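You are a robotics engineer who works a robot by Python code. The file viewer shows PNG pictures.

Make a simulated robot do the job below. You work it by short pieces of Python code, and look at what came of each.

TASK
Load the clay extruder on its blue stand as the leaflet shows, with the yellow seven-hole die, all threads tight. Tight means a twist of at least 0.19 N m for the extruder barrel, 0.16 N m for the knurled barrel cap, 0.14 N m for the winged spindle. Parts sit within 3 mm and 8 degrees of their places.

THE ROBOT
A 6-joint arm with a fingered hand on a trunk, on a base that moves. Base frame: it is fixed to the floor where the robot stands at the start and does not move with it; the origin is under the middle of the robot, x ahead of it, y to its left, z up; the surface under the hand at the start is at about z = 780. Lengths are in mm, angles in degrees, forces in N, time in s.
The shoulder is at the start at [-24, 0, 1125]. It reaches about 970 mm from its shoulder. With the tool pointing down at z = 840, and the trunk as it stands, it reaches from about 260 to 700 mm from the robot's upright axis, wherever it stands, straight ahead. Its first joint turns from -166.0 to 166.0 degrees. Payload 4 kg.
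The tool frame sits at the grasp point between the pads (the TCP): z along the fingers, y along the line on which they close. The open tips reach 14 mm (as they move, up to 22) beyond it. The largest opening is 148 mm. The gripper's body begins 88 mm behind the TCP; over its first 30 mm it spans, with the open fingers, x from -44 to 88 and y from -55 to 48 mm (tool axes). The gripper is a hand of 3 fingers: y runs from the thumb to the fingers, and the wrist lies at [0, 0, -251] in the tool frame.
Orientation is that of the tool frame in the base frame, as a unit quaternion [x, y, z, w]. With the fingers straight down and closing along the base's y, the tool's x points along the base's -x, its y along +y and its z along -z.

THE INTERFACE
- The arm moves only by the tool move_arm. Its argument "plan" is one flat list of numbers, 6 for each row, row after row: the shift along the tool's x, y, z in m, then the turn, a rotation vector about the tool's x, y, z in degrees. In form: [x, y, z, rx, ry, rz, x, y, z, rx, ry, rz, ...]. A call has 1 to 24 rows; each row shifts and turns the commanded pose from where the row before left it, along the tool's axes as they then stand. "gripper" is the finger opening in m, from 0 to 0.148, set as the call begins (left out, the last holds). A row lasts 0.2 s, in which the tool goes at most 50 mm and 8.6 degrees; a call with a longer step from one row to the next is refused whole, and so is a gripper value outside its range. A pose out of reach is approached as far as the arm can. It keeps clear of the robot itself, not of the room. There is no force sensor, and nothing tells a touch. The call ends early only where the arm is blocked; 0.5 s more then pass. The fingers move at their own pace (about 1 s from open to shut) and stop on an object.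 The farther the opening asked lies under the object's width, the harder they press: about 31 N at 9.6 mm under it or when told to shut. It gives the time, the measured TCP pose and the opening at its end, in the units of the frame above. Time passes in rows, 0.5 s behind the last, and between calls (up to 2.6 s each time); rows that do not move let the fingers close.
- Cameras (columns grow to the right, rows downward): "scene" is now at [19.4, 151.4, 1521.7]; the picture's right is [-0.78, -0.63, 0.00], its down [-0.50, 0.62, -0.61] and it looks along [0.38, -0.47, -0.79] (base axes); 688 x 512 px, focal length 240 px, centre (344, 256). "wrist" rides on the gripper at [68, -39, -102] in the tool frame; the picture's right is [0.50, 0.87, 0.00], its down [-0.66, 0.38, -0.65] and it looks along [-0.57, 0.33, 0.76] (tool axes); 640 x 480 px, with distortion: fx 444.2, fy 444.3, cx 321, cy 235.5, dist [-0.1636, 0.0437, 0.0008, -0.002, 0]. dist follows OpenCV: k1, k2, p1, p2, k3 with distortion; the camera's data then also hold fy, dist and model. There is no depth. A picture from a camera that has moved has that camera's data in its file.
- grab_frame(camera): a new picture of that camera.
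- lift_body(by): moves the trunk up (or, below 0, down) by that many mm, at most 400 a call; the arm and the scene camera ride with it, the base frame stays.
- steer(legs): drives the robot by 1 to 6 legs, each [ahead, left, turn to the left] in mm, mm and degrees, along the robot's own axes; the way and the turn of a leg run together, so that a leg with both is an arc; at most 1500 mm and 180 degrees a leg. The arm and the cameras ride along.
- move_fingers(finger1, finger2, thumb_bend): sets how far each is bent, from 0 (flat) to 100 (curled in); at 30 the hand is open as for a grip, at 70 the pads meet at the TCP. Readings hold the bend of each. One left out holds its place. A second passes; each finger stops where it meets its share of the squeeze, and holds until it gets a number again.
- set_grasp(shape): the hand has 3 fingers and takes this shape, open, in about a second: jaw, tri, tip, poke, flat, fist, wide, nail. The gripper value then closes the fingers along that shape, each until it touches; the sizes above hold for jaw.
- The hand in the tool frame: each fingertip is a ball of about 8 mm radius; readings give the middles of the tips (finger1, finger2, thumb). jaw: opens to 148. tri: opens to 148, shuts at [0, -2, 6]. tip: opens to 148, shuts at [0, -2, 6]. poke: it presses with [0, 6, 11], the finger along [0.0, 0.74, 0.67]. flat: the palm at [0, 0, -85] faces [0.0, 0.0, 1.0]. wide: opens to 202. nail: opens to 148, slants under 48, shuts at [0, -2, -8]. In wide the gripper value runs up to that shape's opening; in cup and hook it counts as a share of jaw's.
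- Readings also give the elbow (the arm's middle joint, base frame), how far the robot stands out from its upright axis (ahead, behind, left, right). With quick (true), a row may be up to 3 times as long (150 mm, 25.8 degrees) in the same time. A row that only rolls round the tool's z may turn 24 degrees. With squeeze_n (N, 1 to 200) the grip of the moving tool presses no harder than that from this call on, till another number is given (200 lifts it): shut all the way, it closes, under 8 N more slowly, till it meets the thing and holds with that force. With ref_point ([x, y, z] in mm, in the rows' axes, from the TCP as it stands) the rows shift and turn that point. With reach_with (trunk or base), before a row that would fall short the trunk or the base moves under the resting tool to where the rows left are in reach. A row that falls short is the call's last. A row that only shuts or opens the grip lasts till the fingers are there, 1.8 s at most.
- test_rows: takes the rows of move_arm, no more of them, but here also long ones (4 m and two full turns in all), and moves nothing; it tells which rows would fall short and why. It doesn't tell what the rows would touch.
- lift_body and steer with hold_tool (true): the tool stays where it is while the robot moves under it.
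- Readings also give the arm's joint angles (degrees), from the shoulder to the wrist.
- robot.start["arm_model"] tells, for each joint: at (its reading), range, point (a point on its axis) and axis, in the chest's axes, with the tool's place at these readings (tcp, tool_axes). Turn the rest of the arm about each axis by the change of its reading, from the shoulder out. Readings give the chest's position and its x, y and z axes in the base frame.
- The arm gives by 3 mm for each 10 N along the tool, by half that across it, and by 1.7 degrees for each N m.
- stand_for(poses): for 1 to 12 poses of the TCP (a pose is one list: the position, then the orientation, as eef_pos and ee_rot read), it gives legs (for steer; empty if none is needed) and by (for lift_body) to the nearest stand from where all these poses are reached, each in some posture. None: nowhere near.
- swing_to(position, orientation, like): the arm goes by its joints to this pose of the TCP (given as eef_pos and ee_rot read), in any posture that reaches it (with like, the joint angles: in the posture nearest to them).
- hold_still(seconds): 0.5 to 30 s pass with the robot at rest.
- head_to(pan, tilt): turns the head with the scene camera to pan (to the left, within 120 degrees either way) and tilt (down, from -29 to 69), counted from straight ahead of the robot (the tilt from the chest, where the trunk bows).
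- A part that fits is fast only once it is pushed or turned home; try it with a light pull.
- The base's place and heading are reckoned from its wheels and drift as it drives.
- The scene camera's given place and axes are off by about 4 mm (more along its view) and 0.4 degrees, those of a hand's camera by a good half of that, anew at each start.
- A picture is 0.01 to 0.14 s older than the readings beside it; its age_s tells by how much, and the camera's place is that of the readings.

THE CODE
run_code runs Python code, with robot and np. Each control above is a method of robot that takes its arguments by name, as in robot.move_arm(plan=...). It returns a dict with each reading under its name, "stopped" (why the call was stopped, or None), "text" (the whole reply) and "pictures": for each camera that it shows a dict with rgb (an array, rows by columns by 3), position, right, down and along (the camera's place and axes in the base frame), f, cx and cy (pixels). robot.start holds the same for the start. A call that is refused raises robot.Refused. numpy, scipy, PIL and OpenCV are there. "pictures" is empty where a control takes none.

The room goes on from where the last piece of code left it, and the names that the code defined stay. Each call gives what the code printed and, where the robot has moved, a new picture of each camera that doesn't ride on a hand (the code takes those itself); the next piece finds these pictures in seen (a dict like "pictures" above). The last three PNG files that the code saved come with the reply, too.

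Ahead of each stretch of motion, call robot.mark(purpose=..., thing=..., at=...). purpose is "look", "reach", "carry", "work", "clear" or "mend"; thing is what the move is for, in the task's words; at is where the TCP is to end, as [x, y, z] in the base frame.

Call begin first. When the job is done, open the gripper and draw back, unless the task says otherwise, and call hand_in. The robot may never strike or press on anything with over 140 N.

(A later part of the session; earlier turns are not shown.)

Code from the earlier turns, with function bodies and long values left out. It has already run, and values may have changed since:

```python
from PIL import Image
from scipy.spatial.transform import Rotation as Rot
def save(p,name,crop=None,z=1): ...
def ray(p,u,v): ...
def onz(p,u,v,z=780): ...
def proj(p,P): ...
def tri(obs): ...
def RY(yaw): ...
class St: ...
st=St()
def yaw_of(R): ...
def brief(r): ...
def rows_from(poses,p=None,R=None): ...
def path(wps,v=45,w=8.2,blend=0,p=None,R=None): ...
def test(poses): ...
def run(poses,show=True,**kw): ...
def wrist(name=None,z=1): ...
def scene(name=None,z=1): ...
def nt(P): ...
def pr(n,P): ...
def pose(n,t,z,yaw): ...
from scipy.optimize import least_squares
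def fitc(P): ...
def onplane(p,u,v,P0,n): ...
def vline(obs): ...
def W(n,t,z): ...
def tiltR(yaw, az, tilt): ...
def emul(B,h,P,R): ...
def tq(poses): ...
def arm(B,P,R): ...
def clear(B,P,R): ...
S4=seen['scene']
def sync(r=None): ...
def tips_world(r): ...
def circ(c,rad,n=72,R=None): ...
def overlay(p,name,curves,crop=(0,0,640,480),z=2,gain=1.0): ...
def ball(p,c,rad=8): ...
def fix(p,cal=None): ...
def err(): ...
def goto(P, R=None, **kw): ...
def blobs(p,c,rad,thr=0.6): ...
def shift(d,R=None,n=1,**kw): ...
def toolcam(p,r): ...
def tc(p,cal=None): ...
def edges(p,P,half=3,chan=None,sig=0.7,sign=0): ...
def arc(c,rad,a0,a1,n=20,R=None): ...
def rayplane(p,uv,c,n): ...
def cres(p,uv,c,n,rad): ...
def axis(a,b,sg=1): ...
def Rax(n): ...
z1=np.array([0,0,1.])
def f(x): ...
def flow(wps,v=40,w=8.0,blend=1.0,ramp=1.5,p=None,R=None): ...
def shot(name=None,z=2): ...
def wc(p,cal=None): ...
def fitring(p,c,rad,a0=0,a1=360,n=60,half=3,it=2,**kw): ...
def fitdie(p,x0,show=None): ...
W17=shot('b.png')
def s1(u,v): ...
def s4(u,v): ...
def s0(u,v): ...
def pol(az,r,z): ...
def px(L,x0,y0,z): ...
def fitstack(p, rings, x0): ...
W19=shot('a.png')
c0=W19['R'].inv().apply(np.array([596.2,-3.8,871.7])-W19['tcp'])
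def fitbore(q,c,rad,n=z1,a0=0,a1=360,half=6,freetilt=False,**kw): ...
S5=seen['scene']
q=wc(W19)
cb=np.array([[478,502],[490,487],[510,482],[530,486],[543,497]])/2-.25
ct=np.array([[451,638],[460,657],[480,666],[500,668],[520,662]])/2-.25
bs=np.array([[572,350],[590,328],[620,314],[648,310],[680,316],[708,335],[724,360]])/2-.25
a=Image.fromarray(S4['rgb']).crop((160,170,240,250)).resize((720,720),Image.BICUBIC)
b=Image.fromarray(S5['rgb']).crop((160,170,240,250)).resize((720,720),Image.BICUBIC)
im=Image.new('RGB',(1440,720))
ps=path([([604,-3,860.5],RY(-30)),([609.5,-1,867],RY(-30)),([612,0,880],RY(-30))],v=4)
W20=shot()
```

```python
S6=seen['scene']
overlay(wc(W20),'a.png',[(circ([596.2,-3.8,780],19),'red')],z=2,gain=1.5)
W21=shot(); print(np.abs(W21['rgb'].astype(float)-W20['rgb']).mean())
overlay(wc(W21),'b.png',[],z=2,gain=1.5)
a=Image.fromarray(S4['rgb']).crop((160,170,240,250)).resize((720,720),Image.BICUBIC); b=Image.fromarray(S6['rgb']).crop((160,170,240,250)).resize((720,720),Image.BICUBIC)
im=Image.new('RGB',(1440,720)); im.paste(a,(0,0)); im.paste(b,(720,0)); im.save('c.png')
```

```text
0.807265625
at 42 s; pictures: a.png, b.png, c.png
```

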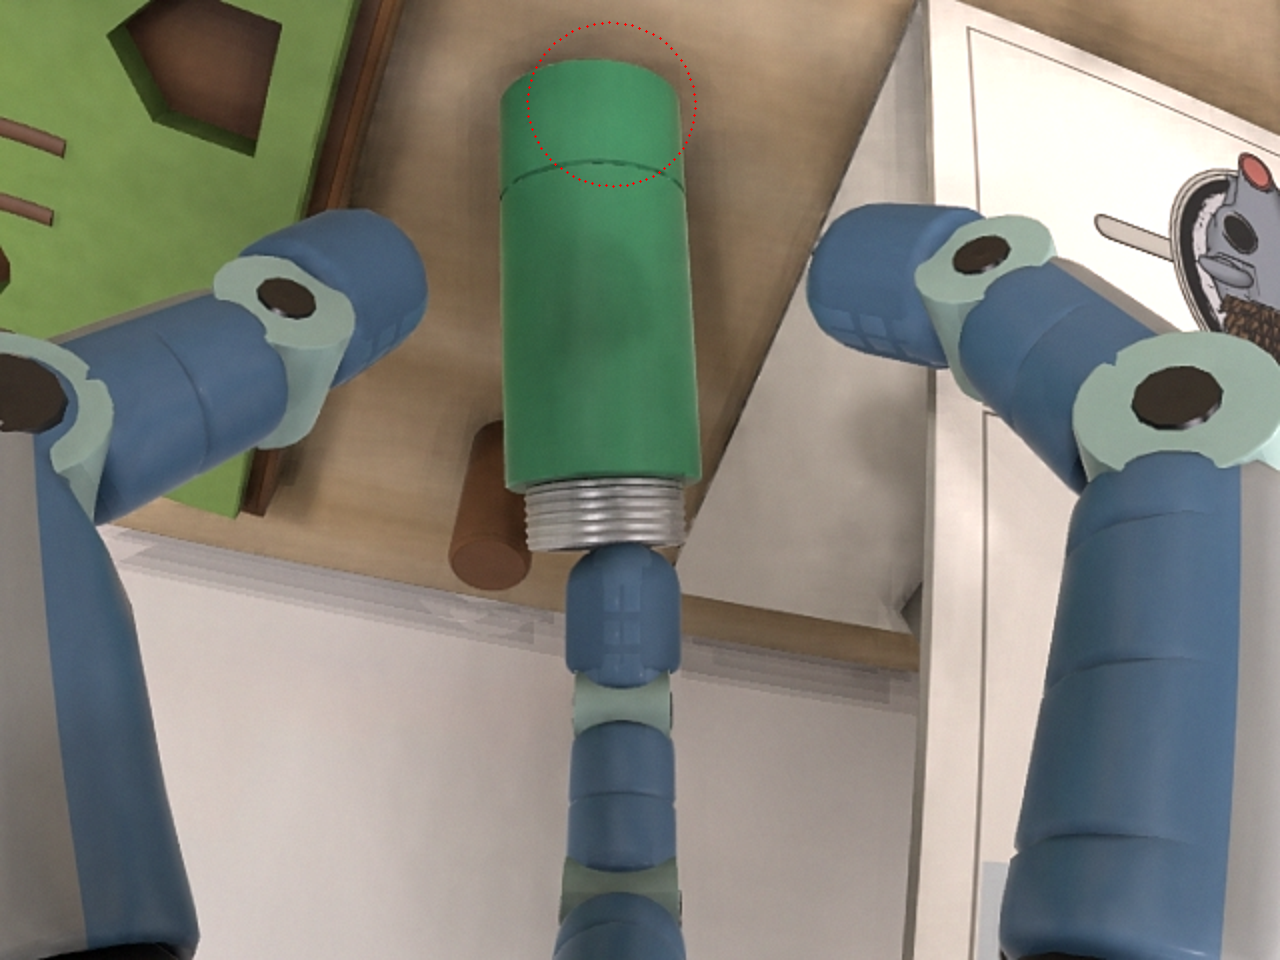

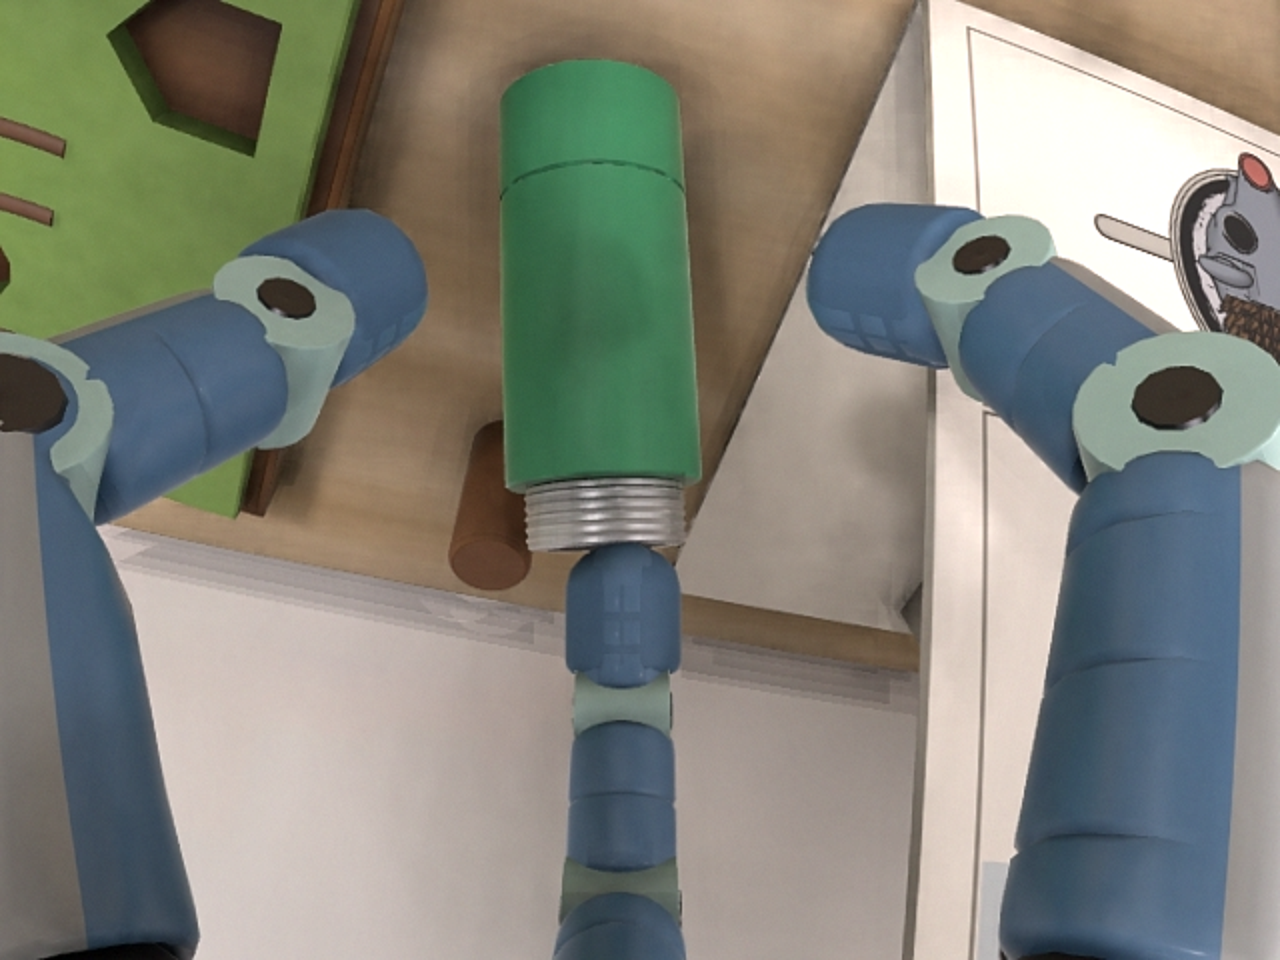

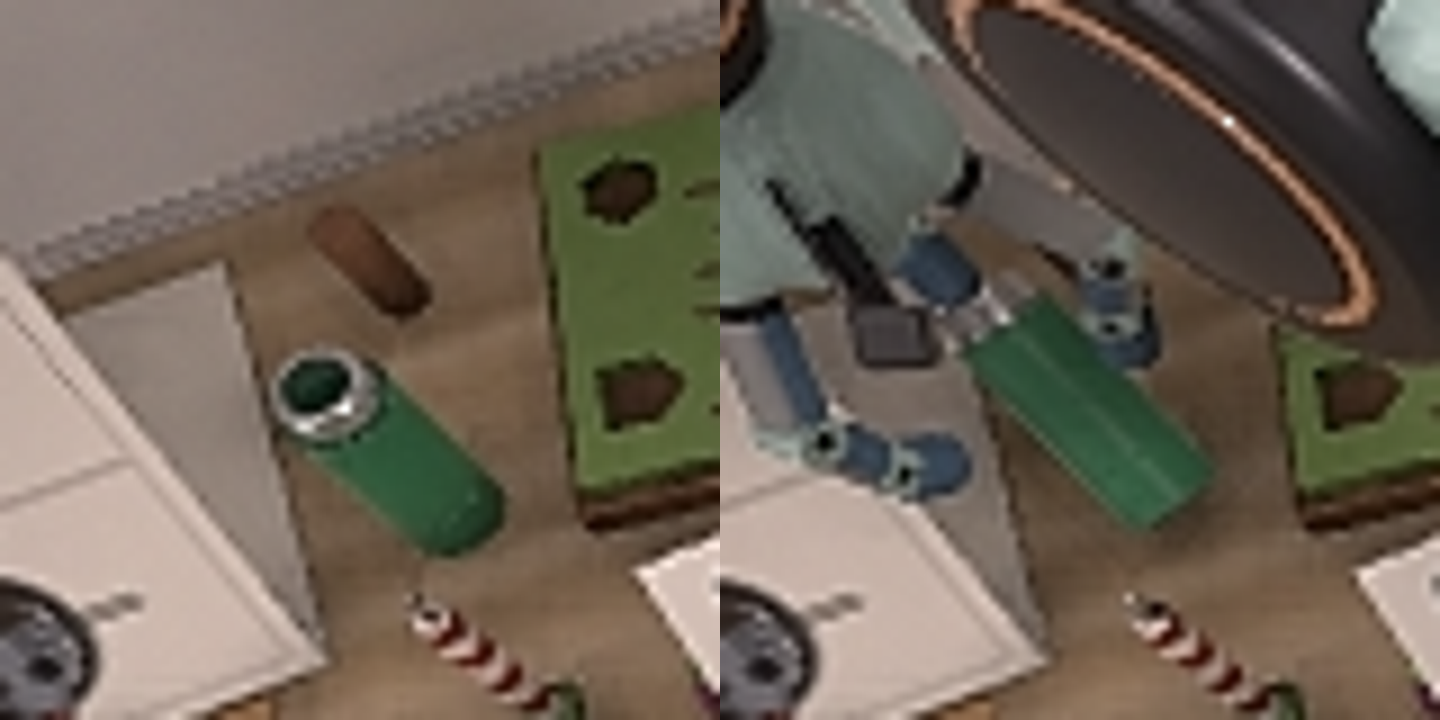

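```python
def dline(p,uv,c,n):
    out=[]
    for u,v in uv:
        o,d=ray(p,u,v); m=np.cross(d,n); out.append(abs((c-o)@m)/np.linalg.norm(m))
    return np.array(out)
def dcirc(p,uv,c,n,rad):
    Q=proj(p,circ(c,rad,n=720,R=Rot.align_vectors([n],[[0,0,1]])[0])); return np.array([np.min(np.linalg.norm(Q-a,axis=1)) for a in uv])*0.4
def fitbarrel(p,sil,base,shoulder,top,x0):
    def f(x):
        c=x[:3];n=axis(x[3],x[4])
        return np.r_[dline(p,sil,c,n)-19.1,dcirc(p,base,c,n,19.0),dcirc(p,shoulder,c+79.5*n,n,19.0),dcirc(p,top,c+91.7*n,n,15.0) if len(top) else []]
    o=least_squares(f,x0,diff_step=1e-3,x_scale=1,loss='soft_l1',f_scale=0.3); 
    from scipy.optimize import minimize
    o2=minimize(lambda x:(f(x)**2).sum(),o.x,method='Nelder-Mead',options=dict(maxiter=1500,xatol=0.02,fatol=1e-3))
    x=o2.x;n=axis(x[3],x[4]); return x,np.round(f(x),1),x[:3]+91.7*n,x[2]-19*np.sqrt(1-n[2]**2)
h2=lambda L:np.array(L,float)/2-.25
res=fitbarrel(wc(W20),h2([[501,110],[501,200],[503,400],[505,480],[681,110],[687,200],[696,380],[701,470]]),h2([[510,85],[540,67],[590,59],[640,66],[670,83]]),px([[190,645],[250,628],[350,617],[450,617],[520,624]],200,60,3.5),px([[230,756],[280,752],[470,746]],200,60,3.5),[600,-7,800,33,3]); print(res)
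B20=res[0]
res=fitbarrel(wc(W19),px([[340,490],[320,610],[280,870],[255,1030],[653,500],[657,700],[662,900],[665,1080]],200,60,4),h2([[572,350],[590,328],[620,314],[648,310],[680,316],[708,335],[724,360]]),px([[255,1055],[300,1008],[380,978],[460,971],[550,982],[620,1015],[660,1070]],200,60,4),px([[279,1195],[300,1238],[600,1245],[620,1200]],200,60,4),[650,0,781,0,0]); print(res)
print(tips_world(st.last))
```

```text
(array([591.83,  -7.59, 794.44,  42.66,   3.19]), array([-0.3, -0.2,  0. , -0. , -0.1,  0. , -0.1, -0.1,  0.1,  0.1,  0.1,
        0. ,  0.1,  0.1,  0.2,  0.2,  0.1,  0. ,  0.3,  0.2,  0.1]), array([653.91,  -3.84, 861.82]), np.float64(781.553844018003))
(array([646.35,   1.19, 783.43,   5.48,  -2.79]), array([-0.3, -0.1, -0.1,  0. ,  0. , -0.1, -0.1, -0.2,  0.1,  0. ,  0.1,
        0.2,  0.2,  0.1,  0. ,  0.2,  0.5,  0.1,  0.2,  0.5,  0.3,  0.3,
        0. ,  0.5,  0.1,  0. ]), array([655.1 ,  -3.25, 874.6 ]), np.float64(781.3968711473487))
[[590.13  34.06 873.26]
 [650.31  -0.71 873.42]
 [589.62 -33.79 874.32]]
at 42 s; pictures: none, as the robot has not moved
```

```python
def frameB(x):
    n=axis(x[3],x[4]); u=np.array([n[0],n[1],0]); u/=np.linalg.norm(u); th=np.degrees(np.arccos(n[2])); s_=np.cross(z1,u)
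    back=-u*n[2]+z1*np.sqrt(1-n[2]**2); piv=x[:3]-19*back; return piv,u,s_,th
def ballat(fr,th,rho,h,side):
    piv,u,s_,_=fr; t=np.radians(th); n=u*np.sin(t)+z1*np.cos(t); back=-u*np.cos(t)+z1*np.sin(t)
    return piv+(19+rho)*back+(91.7+h)*n+side*s_
def relball(fr,b):
    piv,u,s_,th=fr; t=np.radians(th); n=u*np.sin(t)+z1*np.cos(t); back=-u*np.cos(t)+z1*np.sin(t); d=b-piv
    return d@back-19,d@n-91.7,d@s_
fr=frameB(B20); b0=W20['tcp']+W20['R'].apply(W20['tips'][1]); rel=relball(fr,b0); print(fr,b0,rel)
pr('pole base',onz(*s4(362,555),783)); pr('pole base',onz(*s1(298,490),783))
ths=np.linspace(fr[3],28.5,7)[1:]; ps=[]
for th in ths:
    k=(fr[3]-th)/(fr[3]-28.5)
    b=ballat(fr,th,rel[0]-4*k,rel[1]-2.6*k,rel[2]*(1-0.6*k)); ps.append((st.p+b-b0,st.R)); print(b)
r=run(ps)
W22=shot(); overlay(wc(W22),'a.png',[],z=2,gain=1.2)
```

```text
(array([605.76,  -6.75, 781.55]), array([1.  , 0.06, 0.  ]), array([-0.06,  1.  ,  0.  ]), np.float64(42.71193329834626)) [650.01  -0.51 874.24] (np.float64(11.14450994462118), np.float64(6.617843932370249), np.float64(3.5553392126205297))
pole base [499.9  11.8 783. ] nt [479.3 142.4 783. ]
pole base [504.   12.9 783. ] nt [482.9 144.6 783. ]
[646.39  -1.08 875.24]
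[642.77  -1.66 876.1 ]
[639.15  -2.23 876.82]
[635.53  -2.81 877.4 ]
[631.93  -3.38 877.84]
[628.33  -3.96 878.15]
t 43.1 pos [588.3, -2.5, 884.1] yaw -30.0 z [0.0, 0.0, -1.0] gap 61.7 stop None
   cmd [590.3  -3.4 883.9] err [-2.   0.9  0.2] roterr [ 0.    0.   -0.02] J [-23.9, 56.2, 0.0, 54.3, -3.4, 62.5, -34.9] tips [[33.8, 19.8, 6.4], [-34.2, 18.8, 5.5], [0.3, -39.2, 5.3]]
at 43 s; pictures: scene, a.png
```

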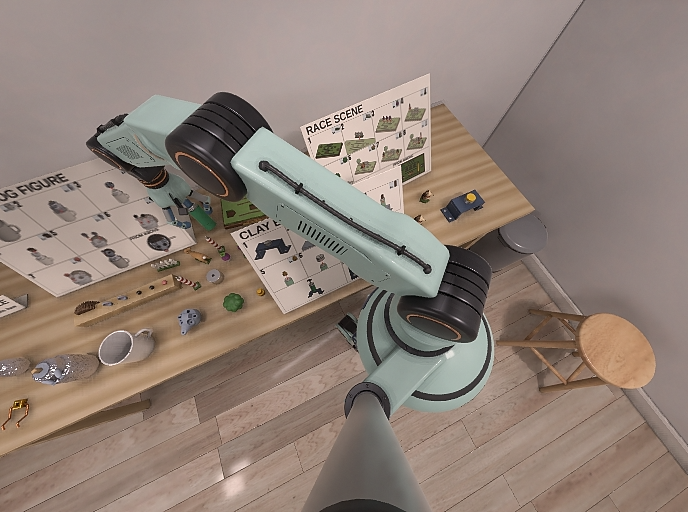

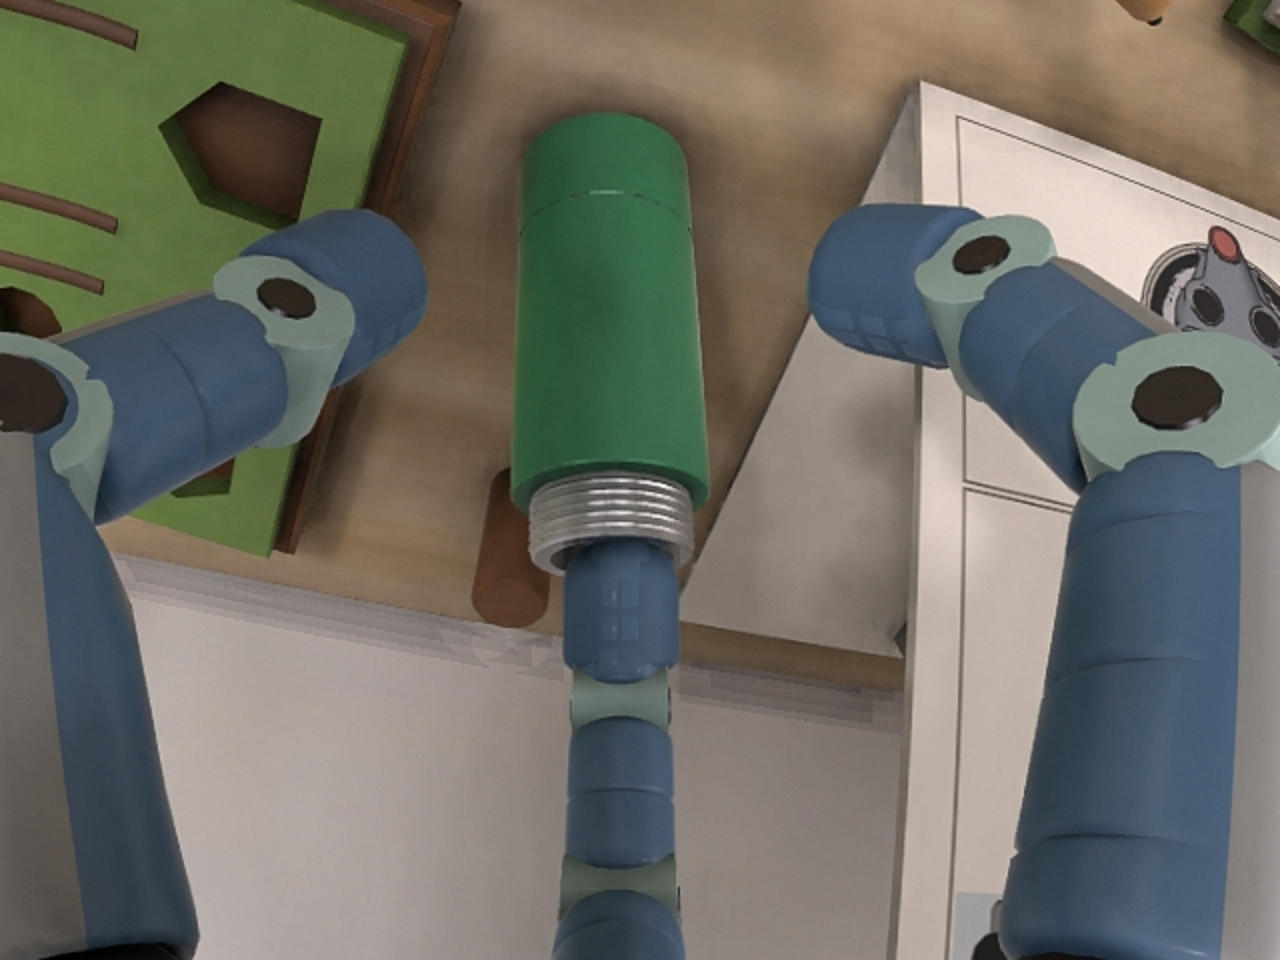

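```python
res=fitbarrel(wc(W22),h2([[523,170],[520,250],[515,380],[511,490],[688,170],[695,260],[703,380],[710,485]]),h2([[530,145],[560,122],[606,113],[650,121],[680,148]]),h2([[514,492],[540,473],[575,463],[610,460],[650,463],[685,473],[707,490]]),h2([[529,545],[536,565],[552,574],[688,560],[694,545]]),[590,-7,790,28,3]); print(res)
B22=res[0]; fr=frameB(B22); b0=W22['tcp']+W22['R'].apply(W22['tips'][1]); rel=relball(fr,b0); print(fr,b0,rel)
```

```text
(array([589.03,  -7.42, 789.05,  27.79,   1.84]), array([-0.2, -0.2, -0.1,  0.1, -0.1,  0.1,  0.1,  0.2,  0.1,  0.1,  0.1,
        0.2,  0.4,  0.4,  0.4,  0.1,  0.1,  0.2,  0.5,  0.3,  1.6,  0.1,
        0.5,  0. ,  1.3]), array([631.77,  -4.82, 870.14]), np.float64(780.1805713932207))
(array([605.8 ,  -6.4 , 780.18]), array([1.  , 0.06, 0.  ]), array([-0.06,  1.  ,  0.  ]), np.float64(27.83676065814815)) [627.5   -2.83 878.88] (np.float64(7.74075182236804), np.float64(5.7902208809827584), np.float64(2.2381798536728867))
at 43 s; pictures: none, as the robot has not moved
```

```python
ths=np.r_[np.linspace(fr[3],3,11)[1:],1.2,0]; ps=[]
for th in ths:
    rho=np.interp(th,[0,8,18,fr[3]],[1.5,2.5,4.5,rel[0]]); h=np.interp(th,[0,8,18,fr[3]],[2,2,3,rel[1]]); sd_=np.interp(th,[0,fr[3]],[0.3,rel[2]])
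    b=ballat(fr,th,rho,h,sd_); ps.append((st.p+b-b0,st.R))
print(ps[-1][0])
r=run(ps)
W23=shot(); overlay(wc(W23),'a.png',[(circ([586.8,-7.5,780.8],19),'red'),(circ([586.8,-7.5,872.5],15),'red')],z=2,gain=1.2)
```

```text
[548.14  -7.95 878.91]
t 45.9 pos [546.7, -7.7, 879.8] yaw -30.0 z [-0.001, -0.002, -1.0] gap 62.0 stop None
   cmd [548.1  -8.  878.9] err [-1.4  0.3  0.9] roterr [-0.11  0.03 -0.02] J [-25.1, 49.5, 0.0, 69.4, -3.9, 54.3, -33.0] tips [[33.8, 19.8, 6.4], [-34.2, 18.8, 5.5], [0.3, -39.2, 5.3]]
at 46 s; pictures: scene, a.png
```

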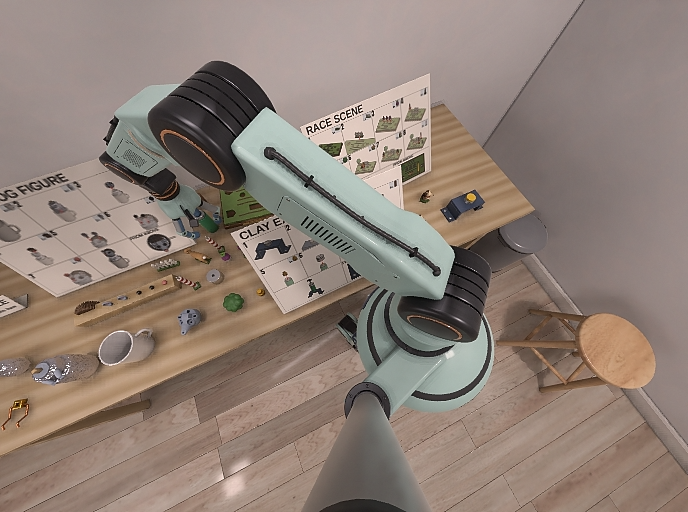

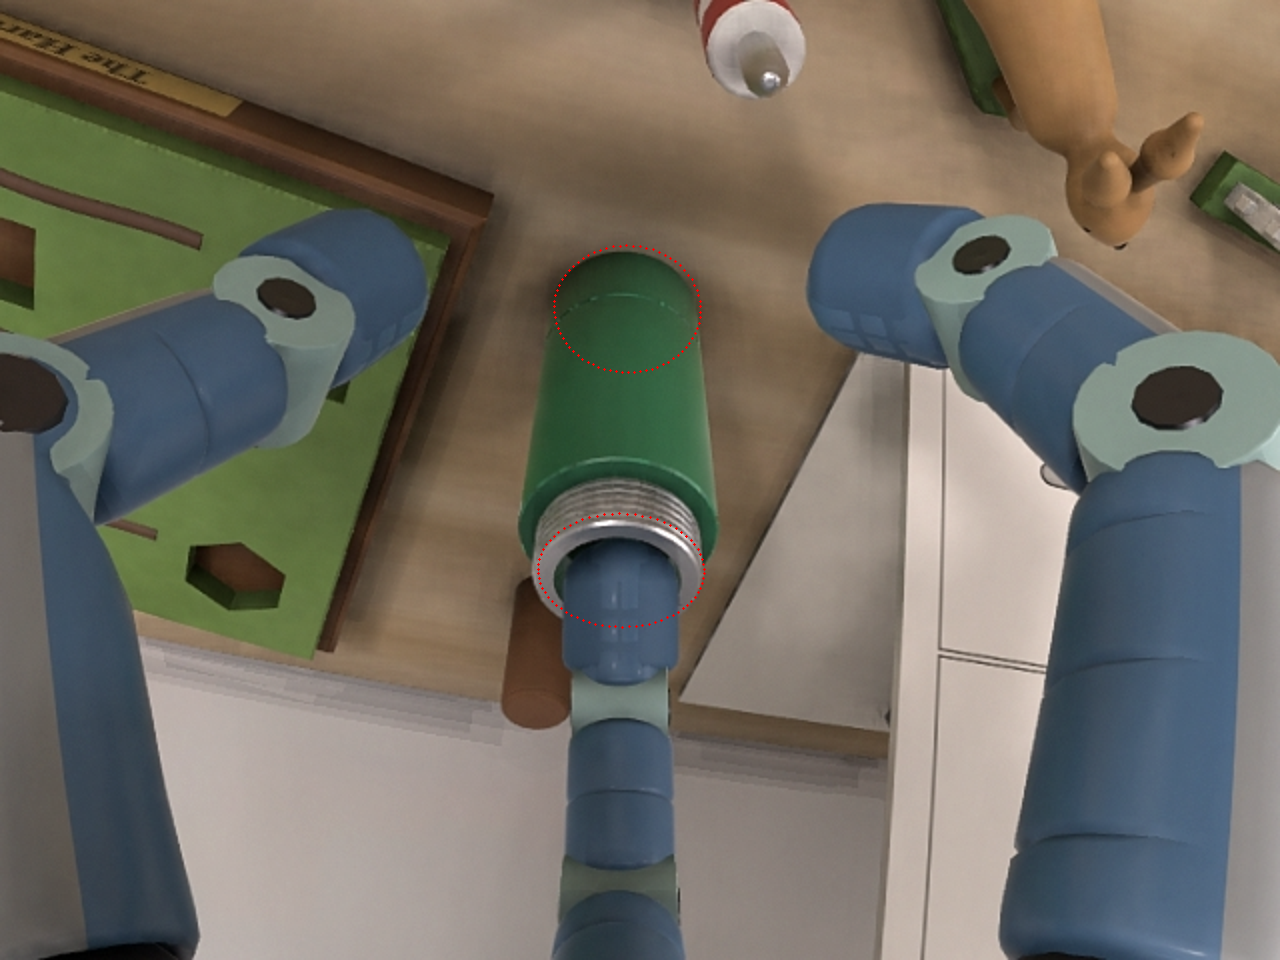

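```python
p0=st.p.copy()
ps=[(p0+[1,0,5],st.R),(p0+[2,0,12],st.R),(p0+[5,0,19],st.R),(p0+[15,0,22],st.R),(p0+[29,0,22],st.R),(p0+[38,-0.3,20],st.R),(p0+[41.5,-0.5,17],st.R)]
r=run(ps)
W24=shot('a.png'); print(W24['tcp_cam'],W24['tcp_read'],W24['tcp_cmd'])
q=wc(W24); x,m=fitbore(q,np.array([588,-8,872.5]),11.54,half=8); print(x,m)
overlay(q,'a.png',[(circ(x[:3],11.54),'red'),(circ(x[:3]-[0,0,91.7],19),'cyan')],z=2,gain=1.2)
```

```text
t 47.6 pos [588.6, -8.6, 897.2] yaw -30.1 z [-0.002, 0.001, -1.0] gap 62.0 stop None
   cmd [589.6  -8.5 895.9] err [-1.  -0.1  1.3] roterr [ 0.03  0.11 -0.13] J [-23.5, 54.8, 0.0, 55.0, -3.3, 63.4, -35.3] tips [[33.8, 19.8, 6.4], [-34.2, 18.8, 5.5], [0.3, -39.2, 5.3]]
[588.77  -7.73 896.13] [588.6  -8.6 897.2] [589.64  -8.45 895.91]
[587.93  -8.08 872.94   0.     0.  ] 0.03085624430631473
at 48 s; pictures: scene, a.png
```

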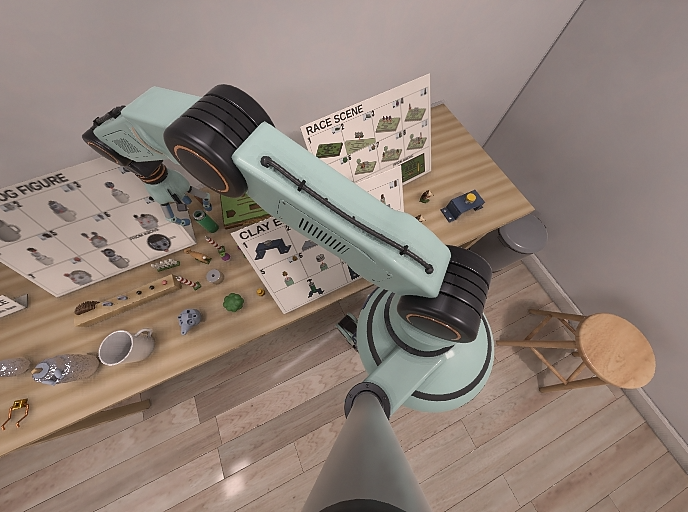

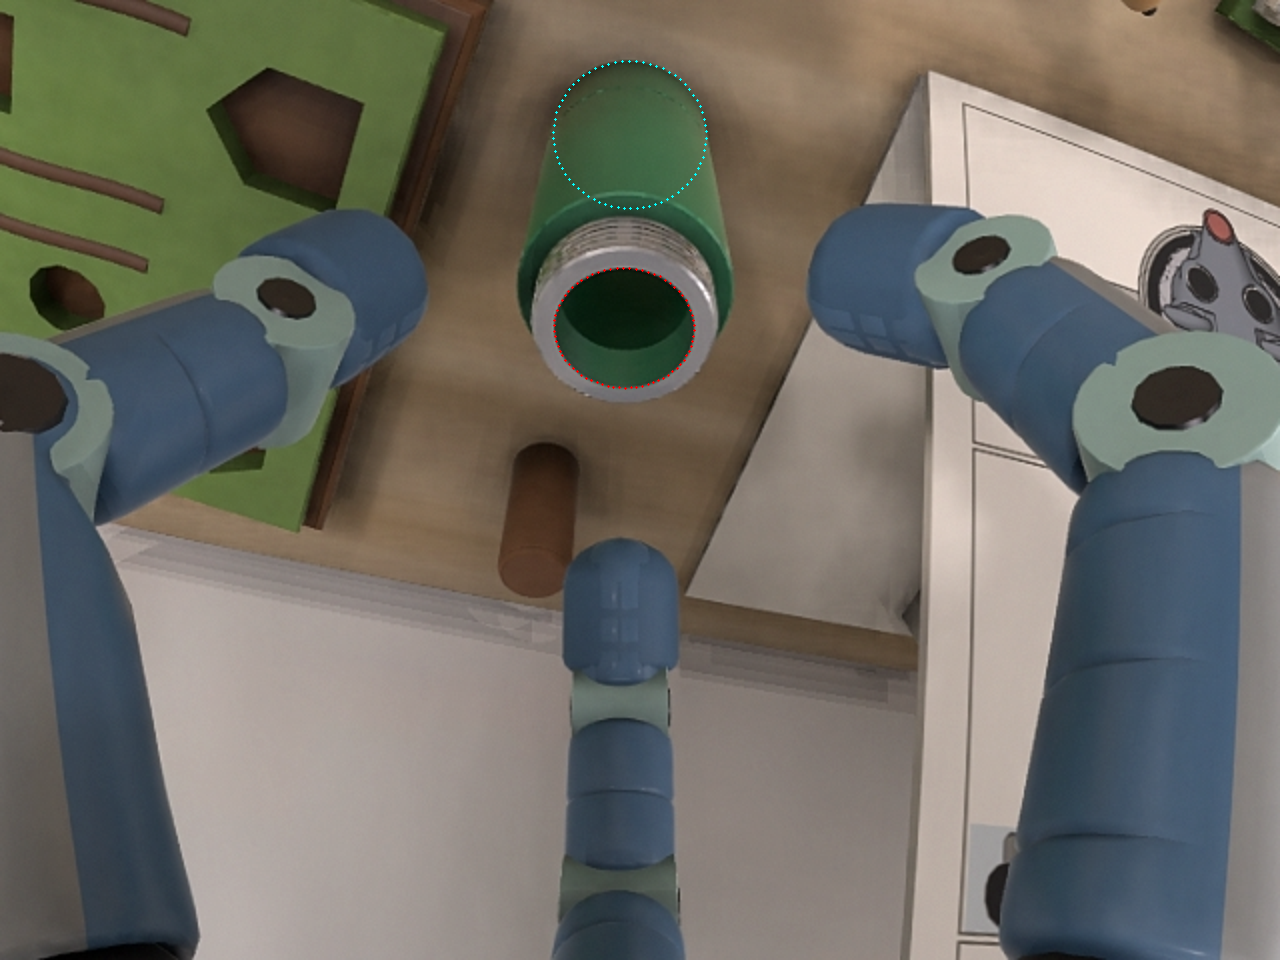

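```python
print(np.array([a for a,b in flow([([598.5,-4.6,905],RY(-30)),([598.5,-4.6,854.5],RY(-30))],v=25,blend=0.5,p=np.array([592,-5,960.]),R=RY(-30))]))
robot.mark(purpose='reach',thing='extruder barrel',at=[588,-8,854])
r=run(flow([([589.2,-8.3,853.5],RY(-30))],v=8))
W25=shot(); print(W25['tcp_cam'],W25['tcp_read'],W25['tcp_cmd'])
q=wc(W25); x,m=fitbore(q,np.array([587.9,-8.1,872.9]),11.54,half=8); print(x,m, W25['R'].inv().apply(x[:3]-W25['tcp']))
overlay(q,'a.png',[(circ(x[:3],11.54),'red'),(circ(x[:3]-[0,0,91.7],19),'cyan')],z=2,gain=1.2)
```

```text
[[592.89  -4.95 952.49]
 [595.55  -4.78 929.96]
 [597.93  -4.63 907.41]
 [598.5   -4.6  884.75]
 [598.5   -4.6  862.06]
 [598.5   -4.6  854.5 ]]
t 49.4 pos [587.7, -8.5, 853.9] yaw -30.0 z [0.0, 0.0, -1.0] gap 62.0 stop None
   cmd [589.2  -8.3 853.5] err [-1.5 -0.2  0.4] roterr [ 0.    0.   -0.02] J [-23.4, 58.1, 0.0, 55.7, -3.4, 59.3, -35.2] tips [[33.8, 19.8, 6.4], [-34.2, 18.8, 5.5], [0.3, -39.2, 5.3]]
[586.74  -8.22 852.66] [587.7  -8.5 853.9] [589.2  -8.3 853.5]
[587.46  -8.02 872.87   0.     0.  ] 0.02794530270017237 [ -0.03   0.42 -19.59]
at 49 s; pictures: scene, a.png
```

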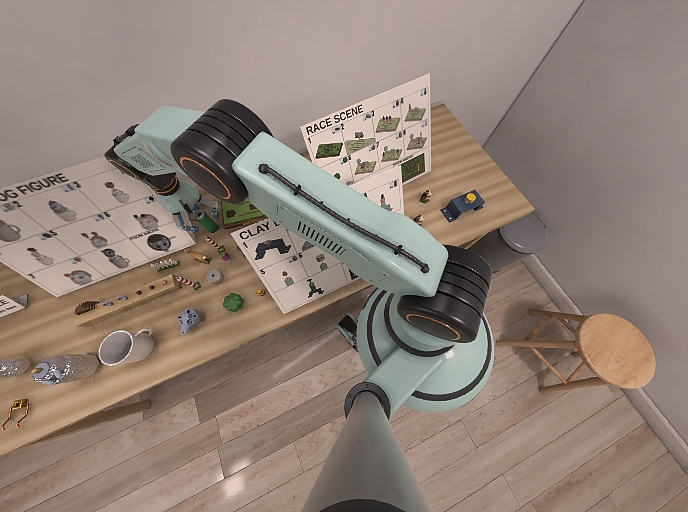

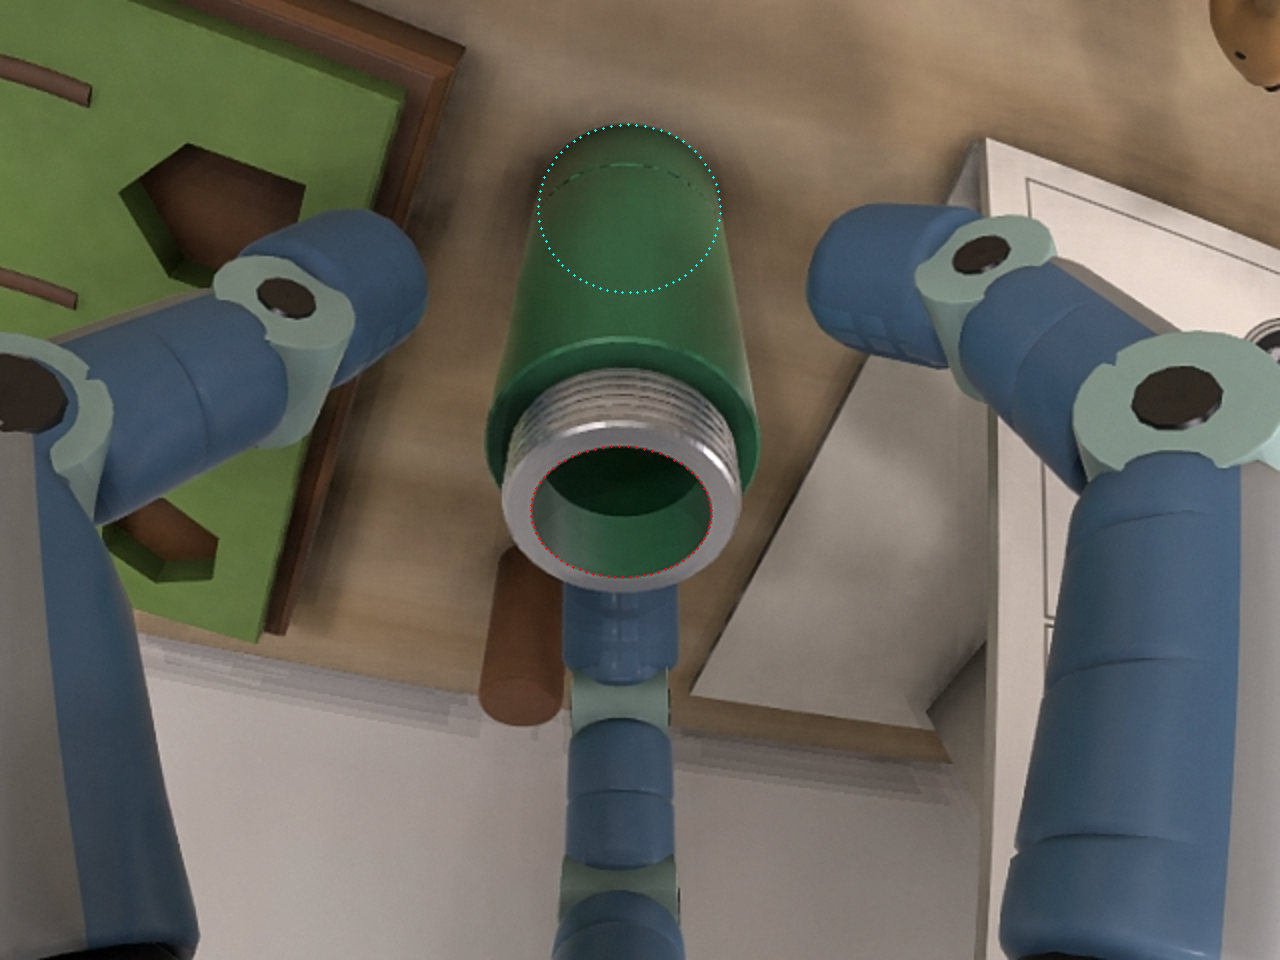

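```python
r=run([(st.p,st.R)]*4,gripper=0.0,squeeze_n=15)
W26=shot(); print(r['bend'])
def barrelpose(p,x0,show=None,crop=(200,30,440,330),z=4):
    q=tc(p); x=np.array(x0,float)
    for it in range(3):
        n=axis(x[3],x[4]);Rn=Rax(n); hf=5 if it==0 else 2
        e1,_=edges(q,arc(x[:3],11.54,0,360,70,Rn),half=hf)
        e2,_=edges(q,arc(x[:3]+91.7*n,19.0,-85,25,25,Rn),half=hf,chan=[1.2,-1,0])
        f=lambda y:np.r_[cres(q,e1,y[:3],axis(y[3],y[4]),11.54),cres(q,e2,y[:3]+91.7*axis(y[3],y[4]),axis(y[3],y[4]),19.0)]
        o=least_squares(f,x,loss='soft_l1',f_scale=0.05); x=o.x
    n=axis(x[3],x[4])
    if show: overlay(q,show,[(circ(x[:3],11.54,R=Rax(n)),'red'),(circ(x[:3]+91.7*n,19,R=Rax(n)),'cyan')],crop=crop,z=z,gain=1.3)
    return x,x[:3]+91.7*n,np.median(np.abs(o.fun))
print(barrelpose(W25,[0,0.4,-19.6,0,0])); print(barrelpose(W26,[0,0.4,-19.6,0,0],'a.png'))
```

```text
t 51.6 pos [587.6, -8.5, 853.5] yaw -30.0 z [-0.001, 0.002, -1.0] gap 32.8 stop None
   cmd [589.2  -8.3 853.5] err [-1.6 -0.2  0. ] roterr [ 0.14  0.08 -0.02] J [-23.4, 58.1, 0.0, 55.7, -3.4, 59.2, -35.2] tips [[21.2, 12.3, 5.8], [-20.9, 12.8, 6.2], [0.0, -23.1, 5.5]]
[62.0, 62.0, 61.0]
(array([  0.02,   0.41, -19.65,  -0.07,  -0.26]), array([-0.09, -0.01, 72.05]), np.float64(0.024626032871898573))
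(array([ -0.53,  -0.32, -20.09,  -0.06,  -0.02]), array([-0.62, -0.35, 71.61]), np.float64(0.024624593494472435))
at 52 s; pictures: scene, a.png
```

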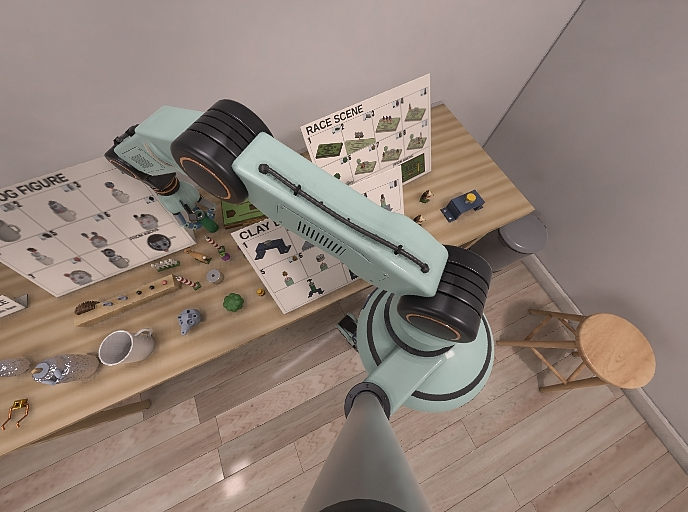

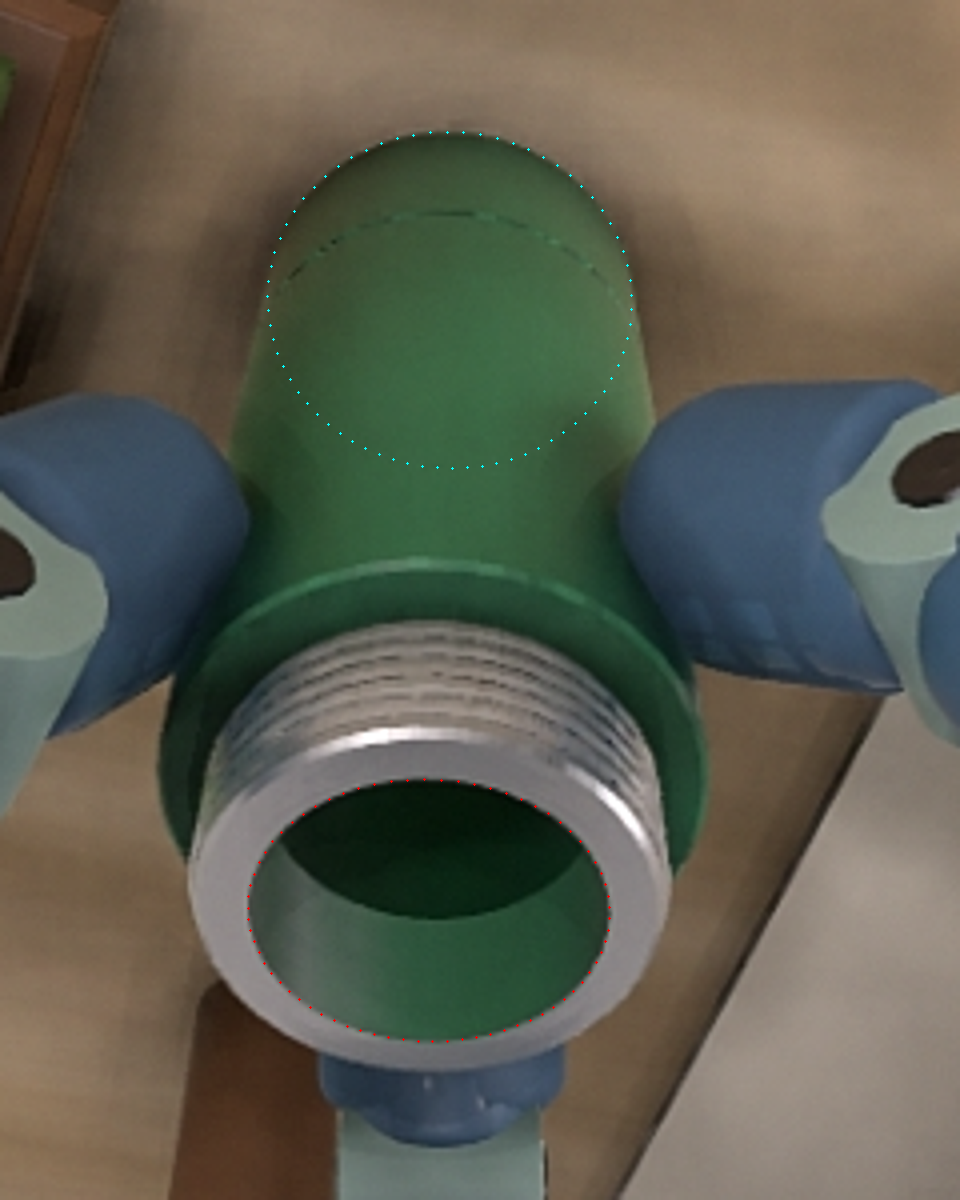

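```python
robot.mark(purpose='carry',thing='extruder barrel',at=[89,-706,915])
ps=flow([([587,-10,925],RY(-30)),(pol(15,560,1125),RY(-27)),(pol(-15,490,1165),RY(-22)),(pol(-45,480,1165),RY(-17)),(pol(-68,455,1110),RY(-14)),([90,-706,1015],RY(-13))],v=48,blend=0.9,ramp=1.3)
print(len(ps)); test(ps)
r=run(ps)
W27=shot('b.png'); print(W27['tcp_cam'],W27['tcp_read'],W27['tcp_cmd'])
print(barrelpose(W27,[-0.5,-0.3,-20,0,0],'a.png',crop=(200,0,440,330)))
```

```text
26
every row is in reach
fingertips at the last pose, as now bent (base frame): [[73.0, -690.0, 1008.0], [112.0, -699.0, 1008.0], [85.0, -730.0, 1009.0]]
t 57.9 pos [90.8, -707.1, 1014.9] yaw -13.0 z [0.0, 0.0, -1.0] gap 32.8 stop None
   cmd [  90. -706. 1015.] err [ 0.8 -1.1 -0.1] roterr [0.   0.   0.03] J [76.8, 18.3, 0.0, 110.8, 9.8, 49.6, -160.2] tips [[19.6, 11.4, 6.4], [-19.7, 12.3, 4.9], [-0.2, -22.5, 5.8]]
[  90.44 -705.85 1014.76] [  90.8 -707.1 1014.9] [  90. -706. 1015.]
(array([ -0.45,  -0.46, -20.22,  -0.76,   0.36]), array([-1.67,  0.11, 71.47]), np.float64(0.026231193687469734))
at 58 s; pictures: scene, b.png, a.png
```

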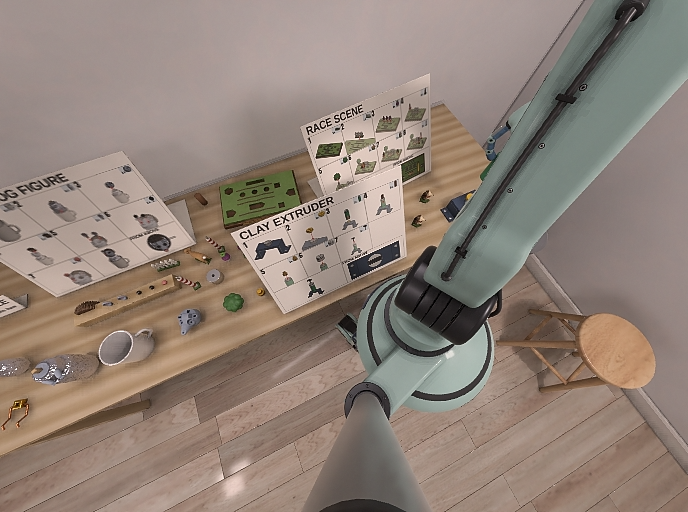

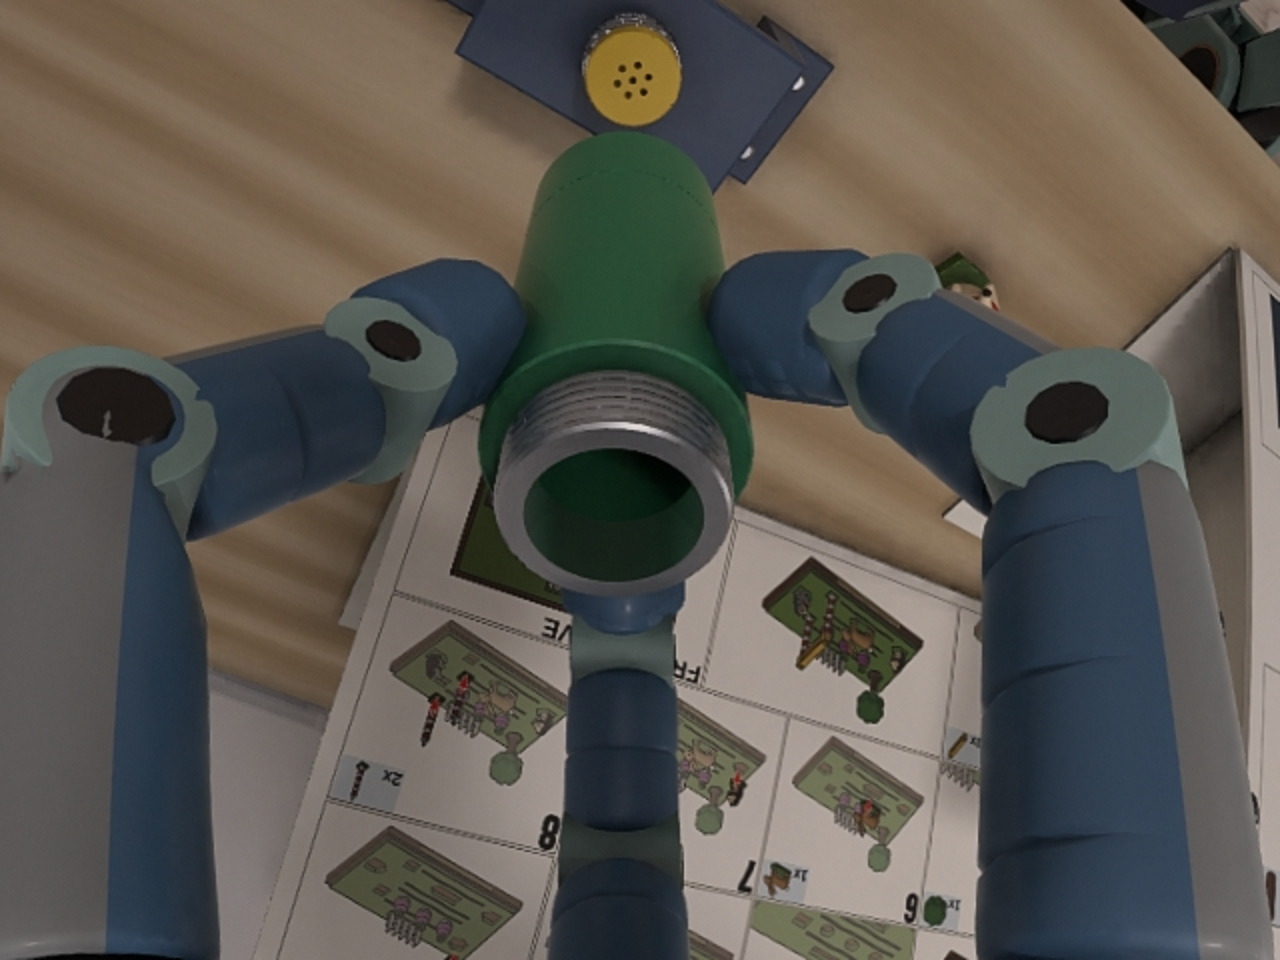

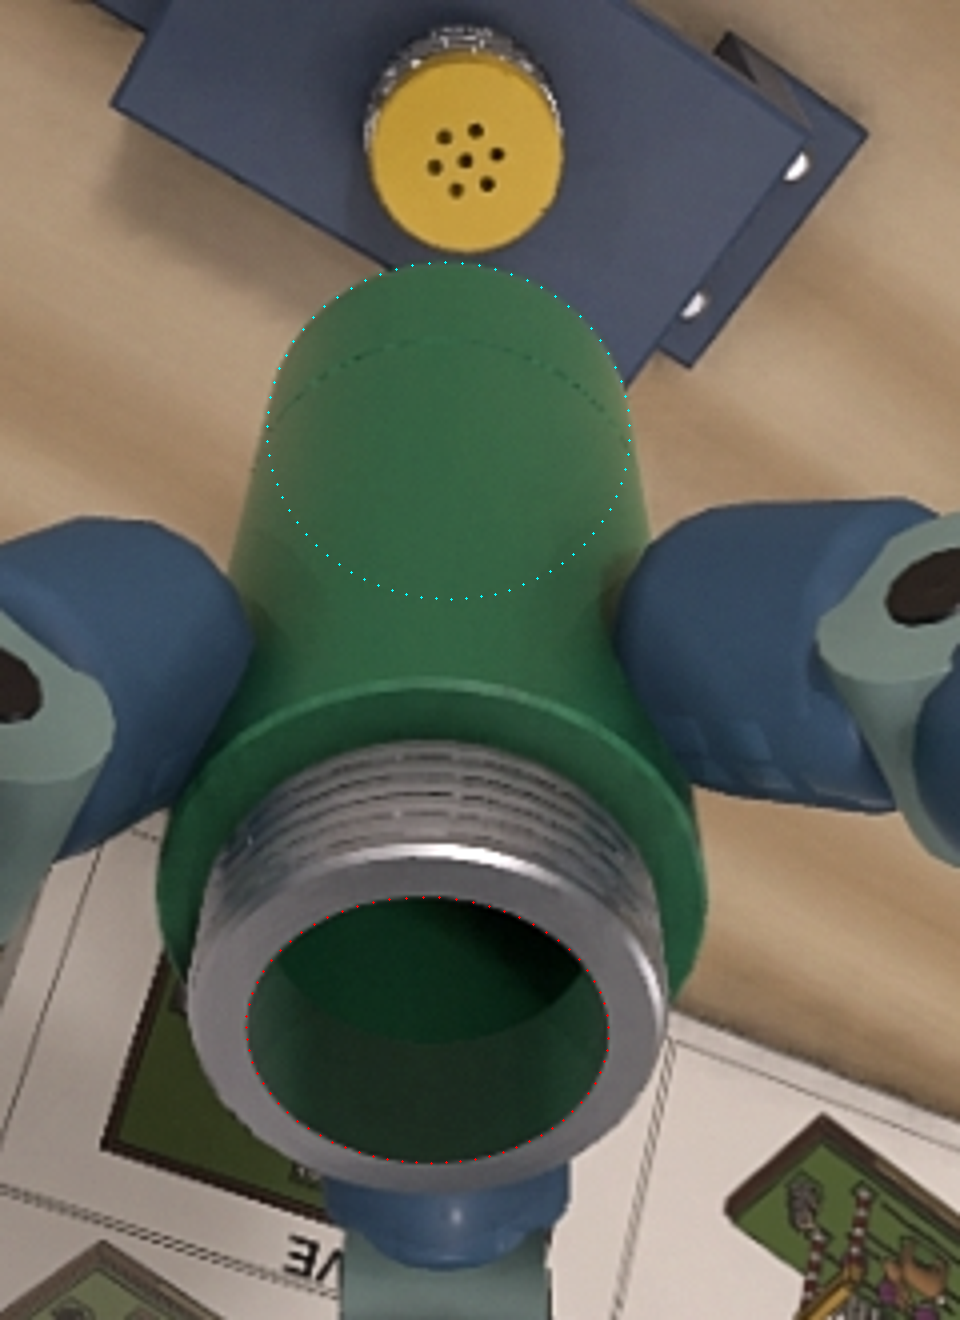

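```python
h27=blobs(W27,(316,40),13); h17=blobs(W17,(312,125),18); print(len(h27),len(h17))
X,e=tri([(wc(W27),*h27.mean(0)),(wc(W17),*h17.mean(0))]); print(X,e)
for z in (850,852,854,856,858):
    out=[]
    for p,hh in ((W27,h27),(W17,h17)):
        P=rayplane(wc(p),hh,np.array([0,0,z]),z1); c=P.mean(0); a0=yaw_of(p['R'])+30
        cc,rr,m,_=fitring(wc(p),c,13.7,a0=a0-80,a1=a0+80,chan=[1,0.3,-1.6])
        out+= [c[:2],round(np.linalg.norm(P-c,axis=1).sum()/6,3),round(rr,2)]
    print(z,out)
```

```text
7 7
[  89.14 -706.14  853.19] [array([ 1. , -0.7]), array([1.6, 0.7])]
850 [array([  90.6 , -706.33]), np.float64(4.681), np.float64(14.13), array([  88.02, -707.15]), np.float64(4.699), np.float64(14.18)]
852 [array([  90.03, -706.48]), np.float64(4.646), np.float64(14.02), array([  88.41, -706.21]), np.float64(4.64), np.float64(14.0)]
854 [array([  89.46, -706.63]), np.float64(4.611), np.float64(13.91), array([  88.8 , -705.28]), np.float64(4.582), np.float64(13.82)]
856 [array([  88.88, -706.78]), np.float64(4.576), np.float64(13.81), array([  89.2 , -704.35]), np.float64(4.524), np.float64(13.65)]
858 [array([  88.31, -706.94]), np.float64(4.541), np.float64(13.7), array([  89.59, -703.42]), np.float64(4.465), np.float64(13.47)]
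at 58 s; pictures: none, as the robot has not moved
```

```python
xb,bot,_=barrelpose(W27,[-0.5,-0.3,-20,0,0])
AX=np.array([89.9,-706.5,852.3])
nB=axis(-0.7,0.45); Rb=RY(-13)*Rax(nB).inv()
off=W27['tcp']-W27['tcp_cmd']
tgt=AX+[0,0,14]-Rb.apply(bot)-off*0.5
r=run(flow([(tgt,Rb)],v=14))
W28=shot(); print(W28['tcp_cam'],W28['tcp_read'],W28['tcp_cmd'])
xb,bot,_=barrelpose(W28,xb); print(xb,bot,W28['tcp']+W28['R'].apply(bot))
q=wc(W28)
overlay(q,'a.png',[(circ(AX-[0,0,8],14),'red'),(circ(AX,14),'cyan'),(circ(AX-[0,0,19.5],14.7),'lime')],crop=(250,0,380,130),z=8,gain=1.3)
```

```text
t 59.9 pos [88.9, -706.8, 938.0] yaw -12.9 z [-0.017, -0.004, -1.0] gap 32.8 stop None
   cmd [  88.9 -705.6  937.9] err [-0.  -1.2  0.1] roterr [0.04 0.17 0.14] J [75.1, 26.0, 0.0, 114.3, 10.5, 38.2, -160.5] tips [[19.6, 11.4, 6.4], [-19.7, 12.3, 4.9], [-0.2, -22.5, 5.8]]
[  88.59 -705.86  937.12] [  88.9 -706.8  938. ] [  88.91 -705.64  937.87]
[ -0.43  -0.48 -20.23  -0.79   0.39] [-1.7   0.15 71.46] [  89.49 -706.9   866.08]
at 60 s; pictures: scene, a.png
```

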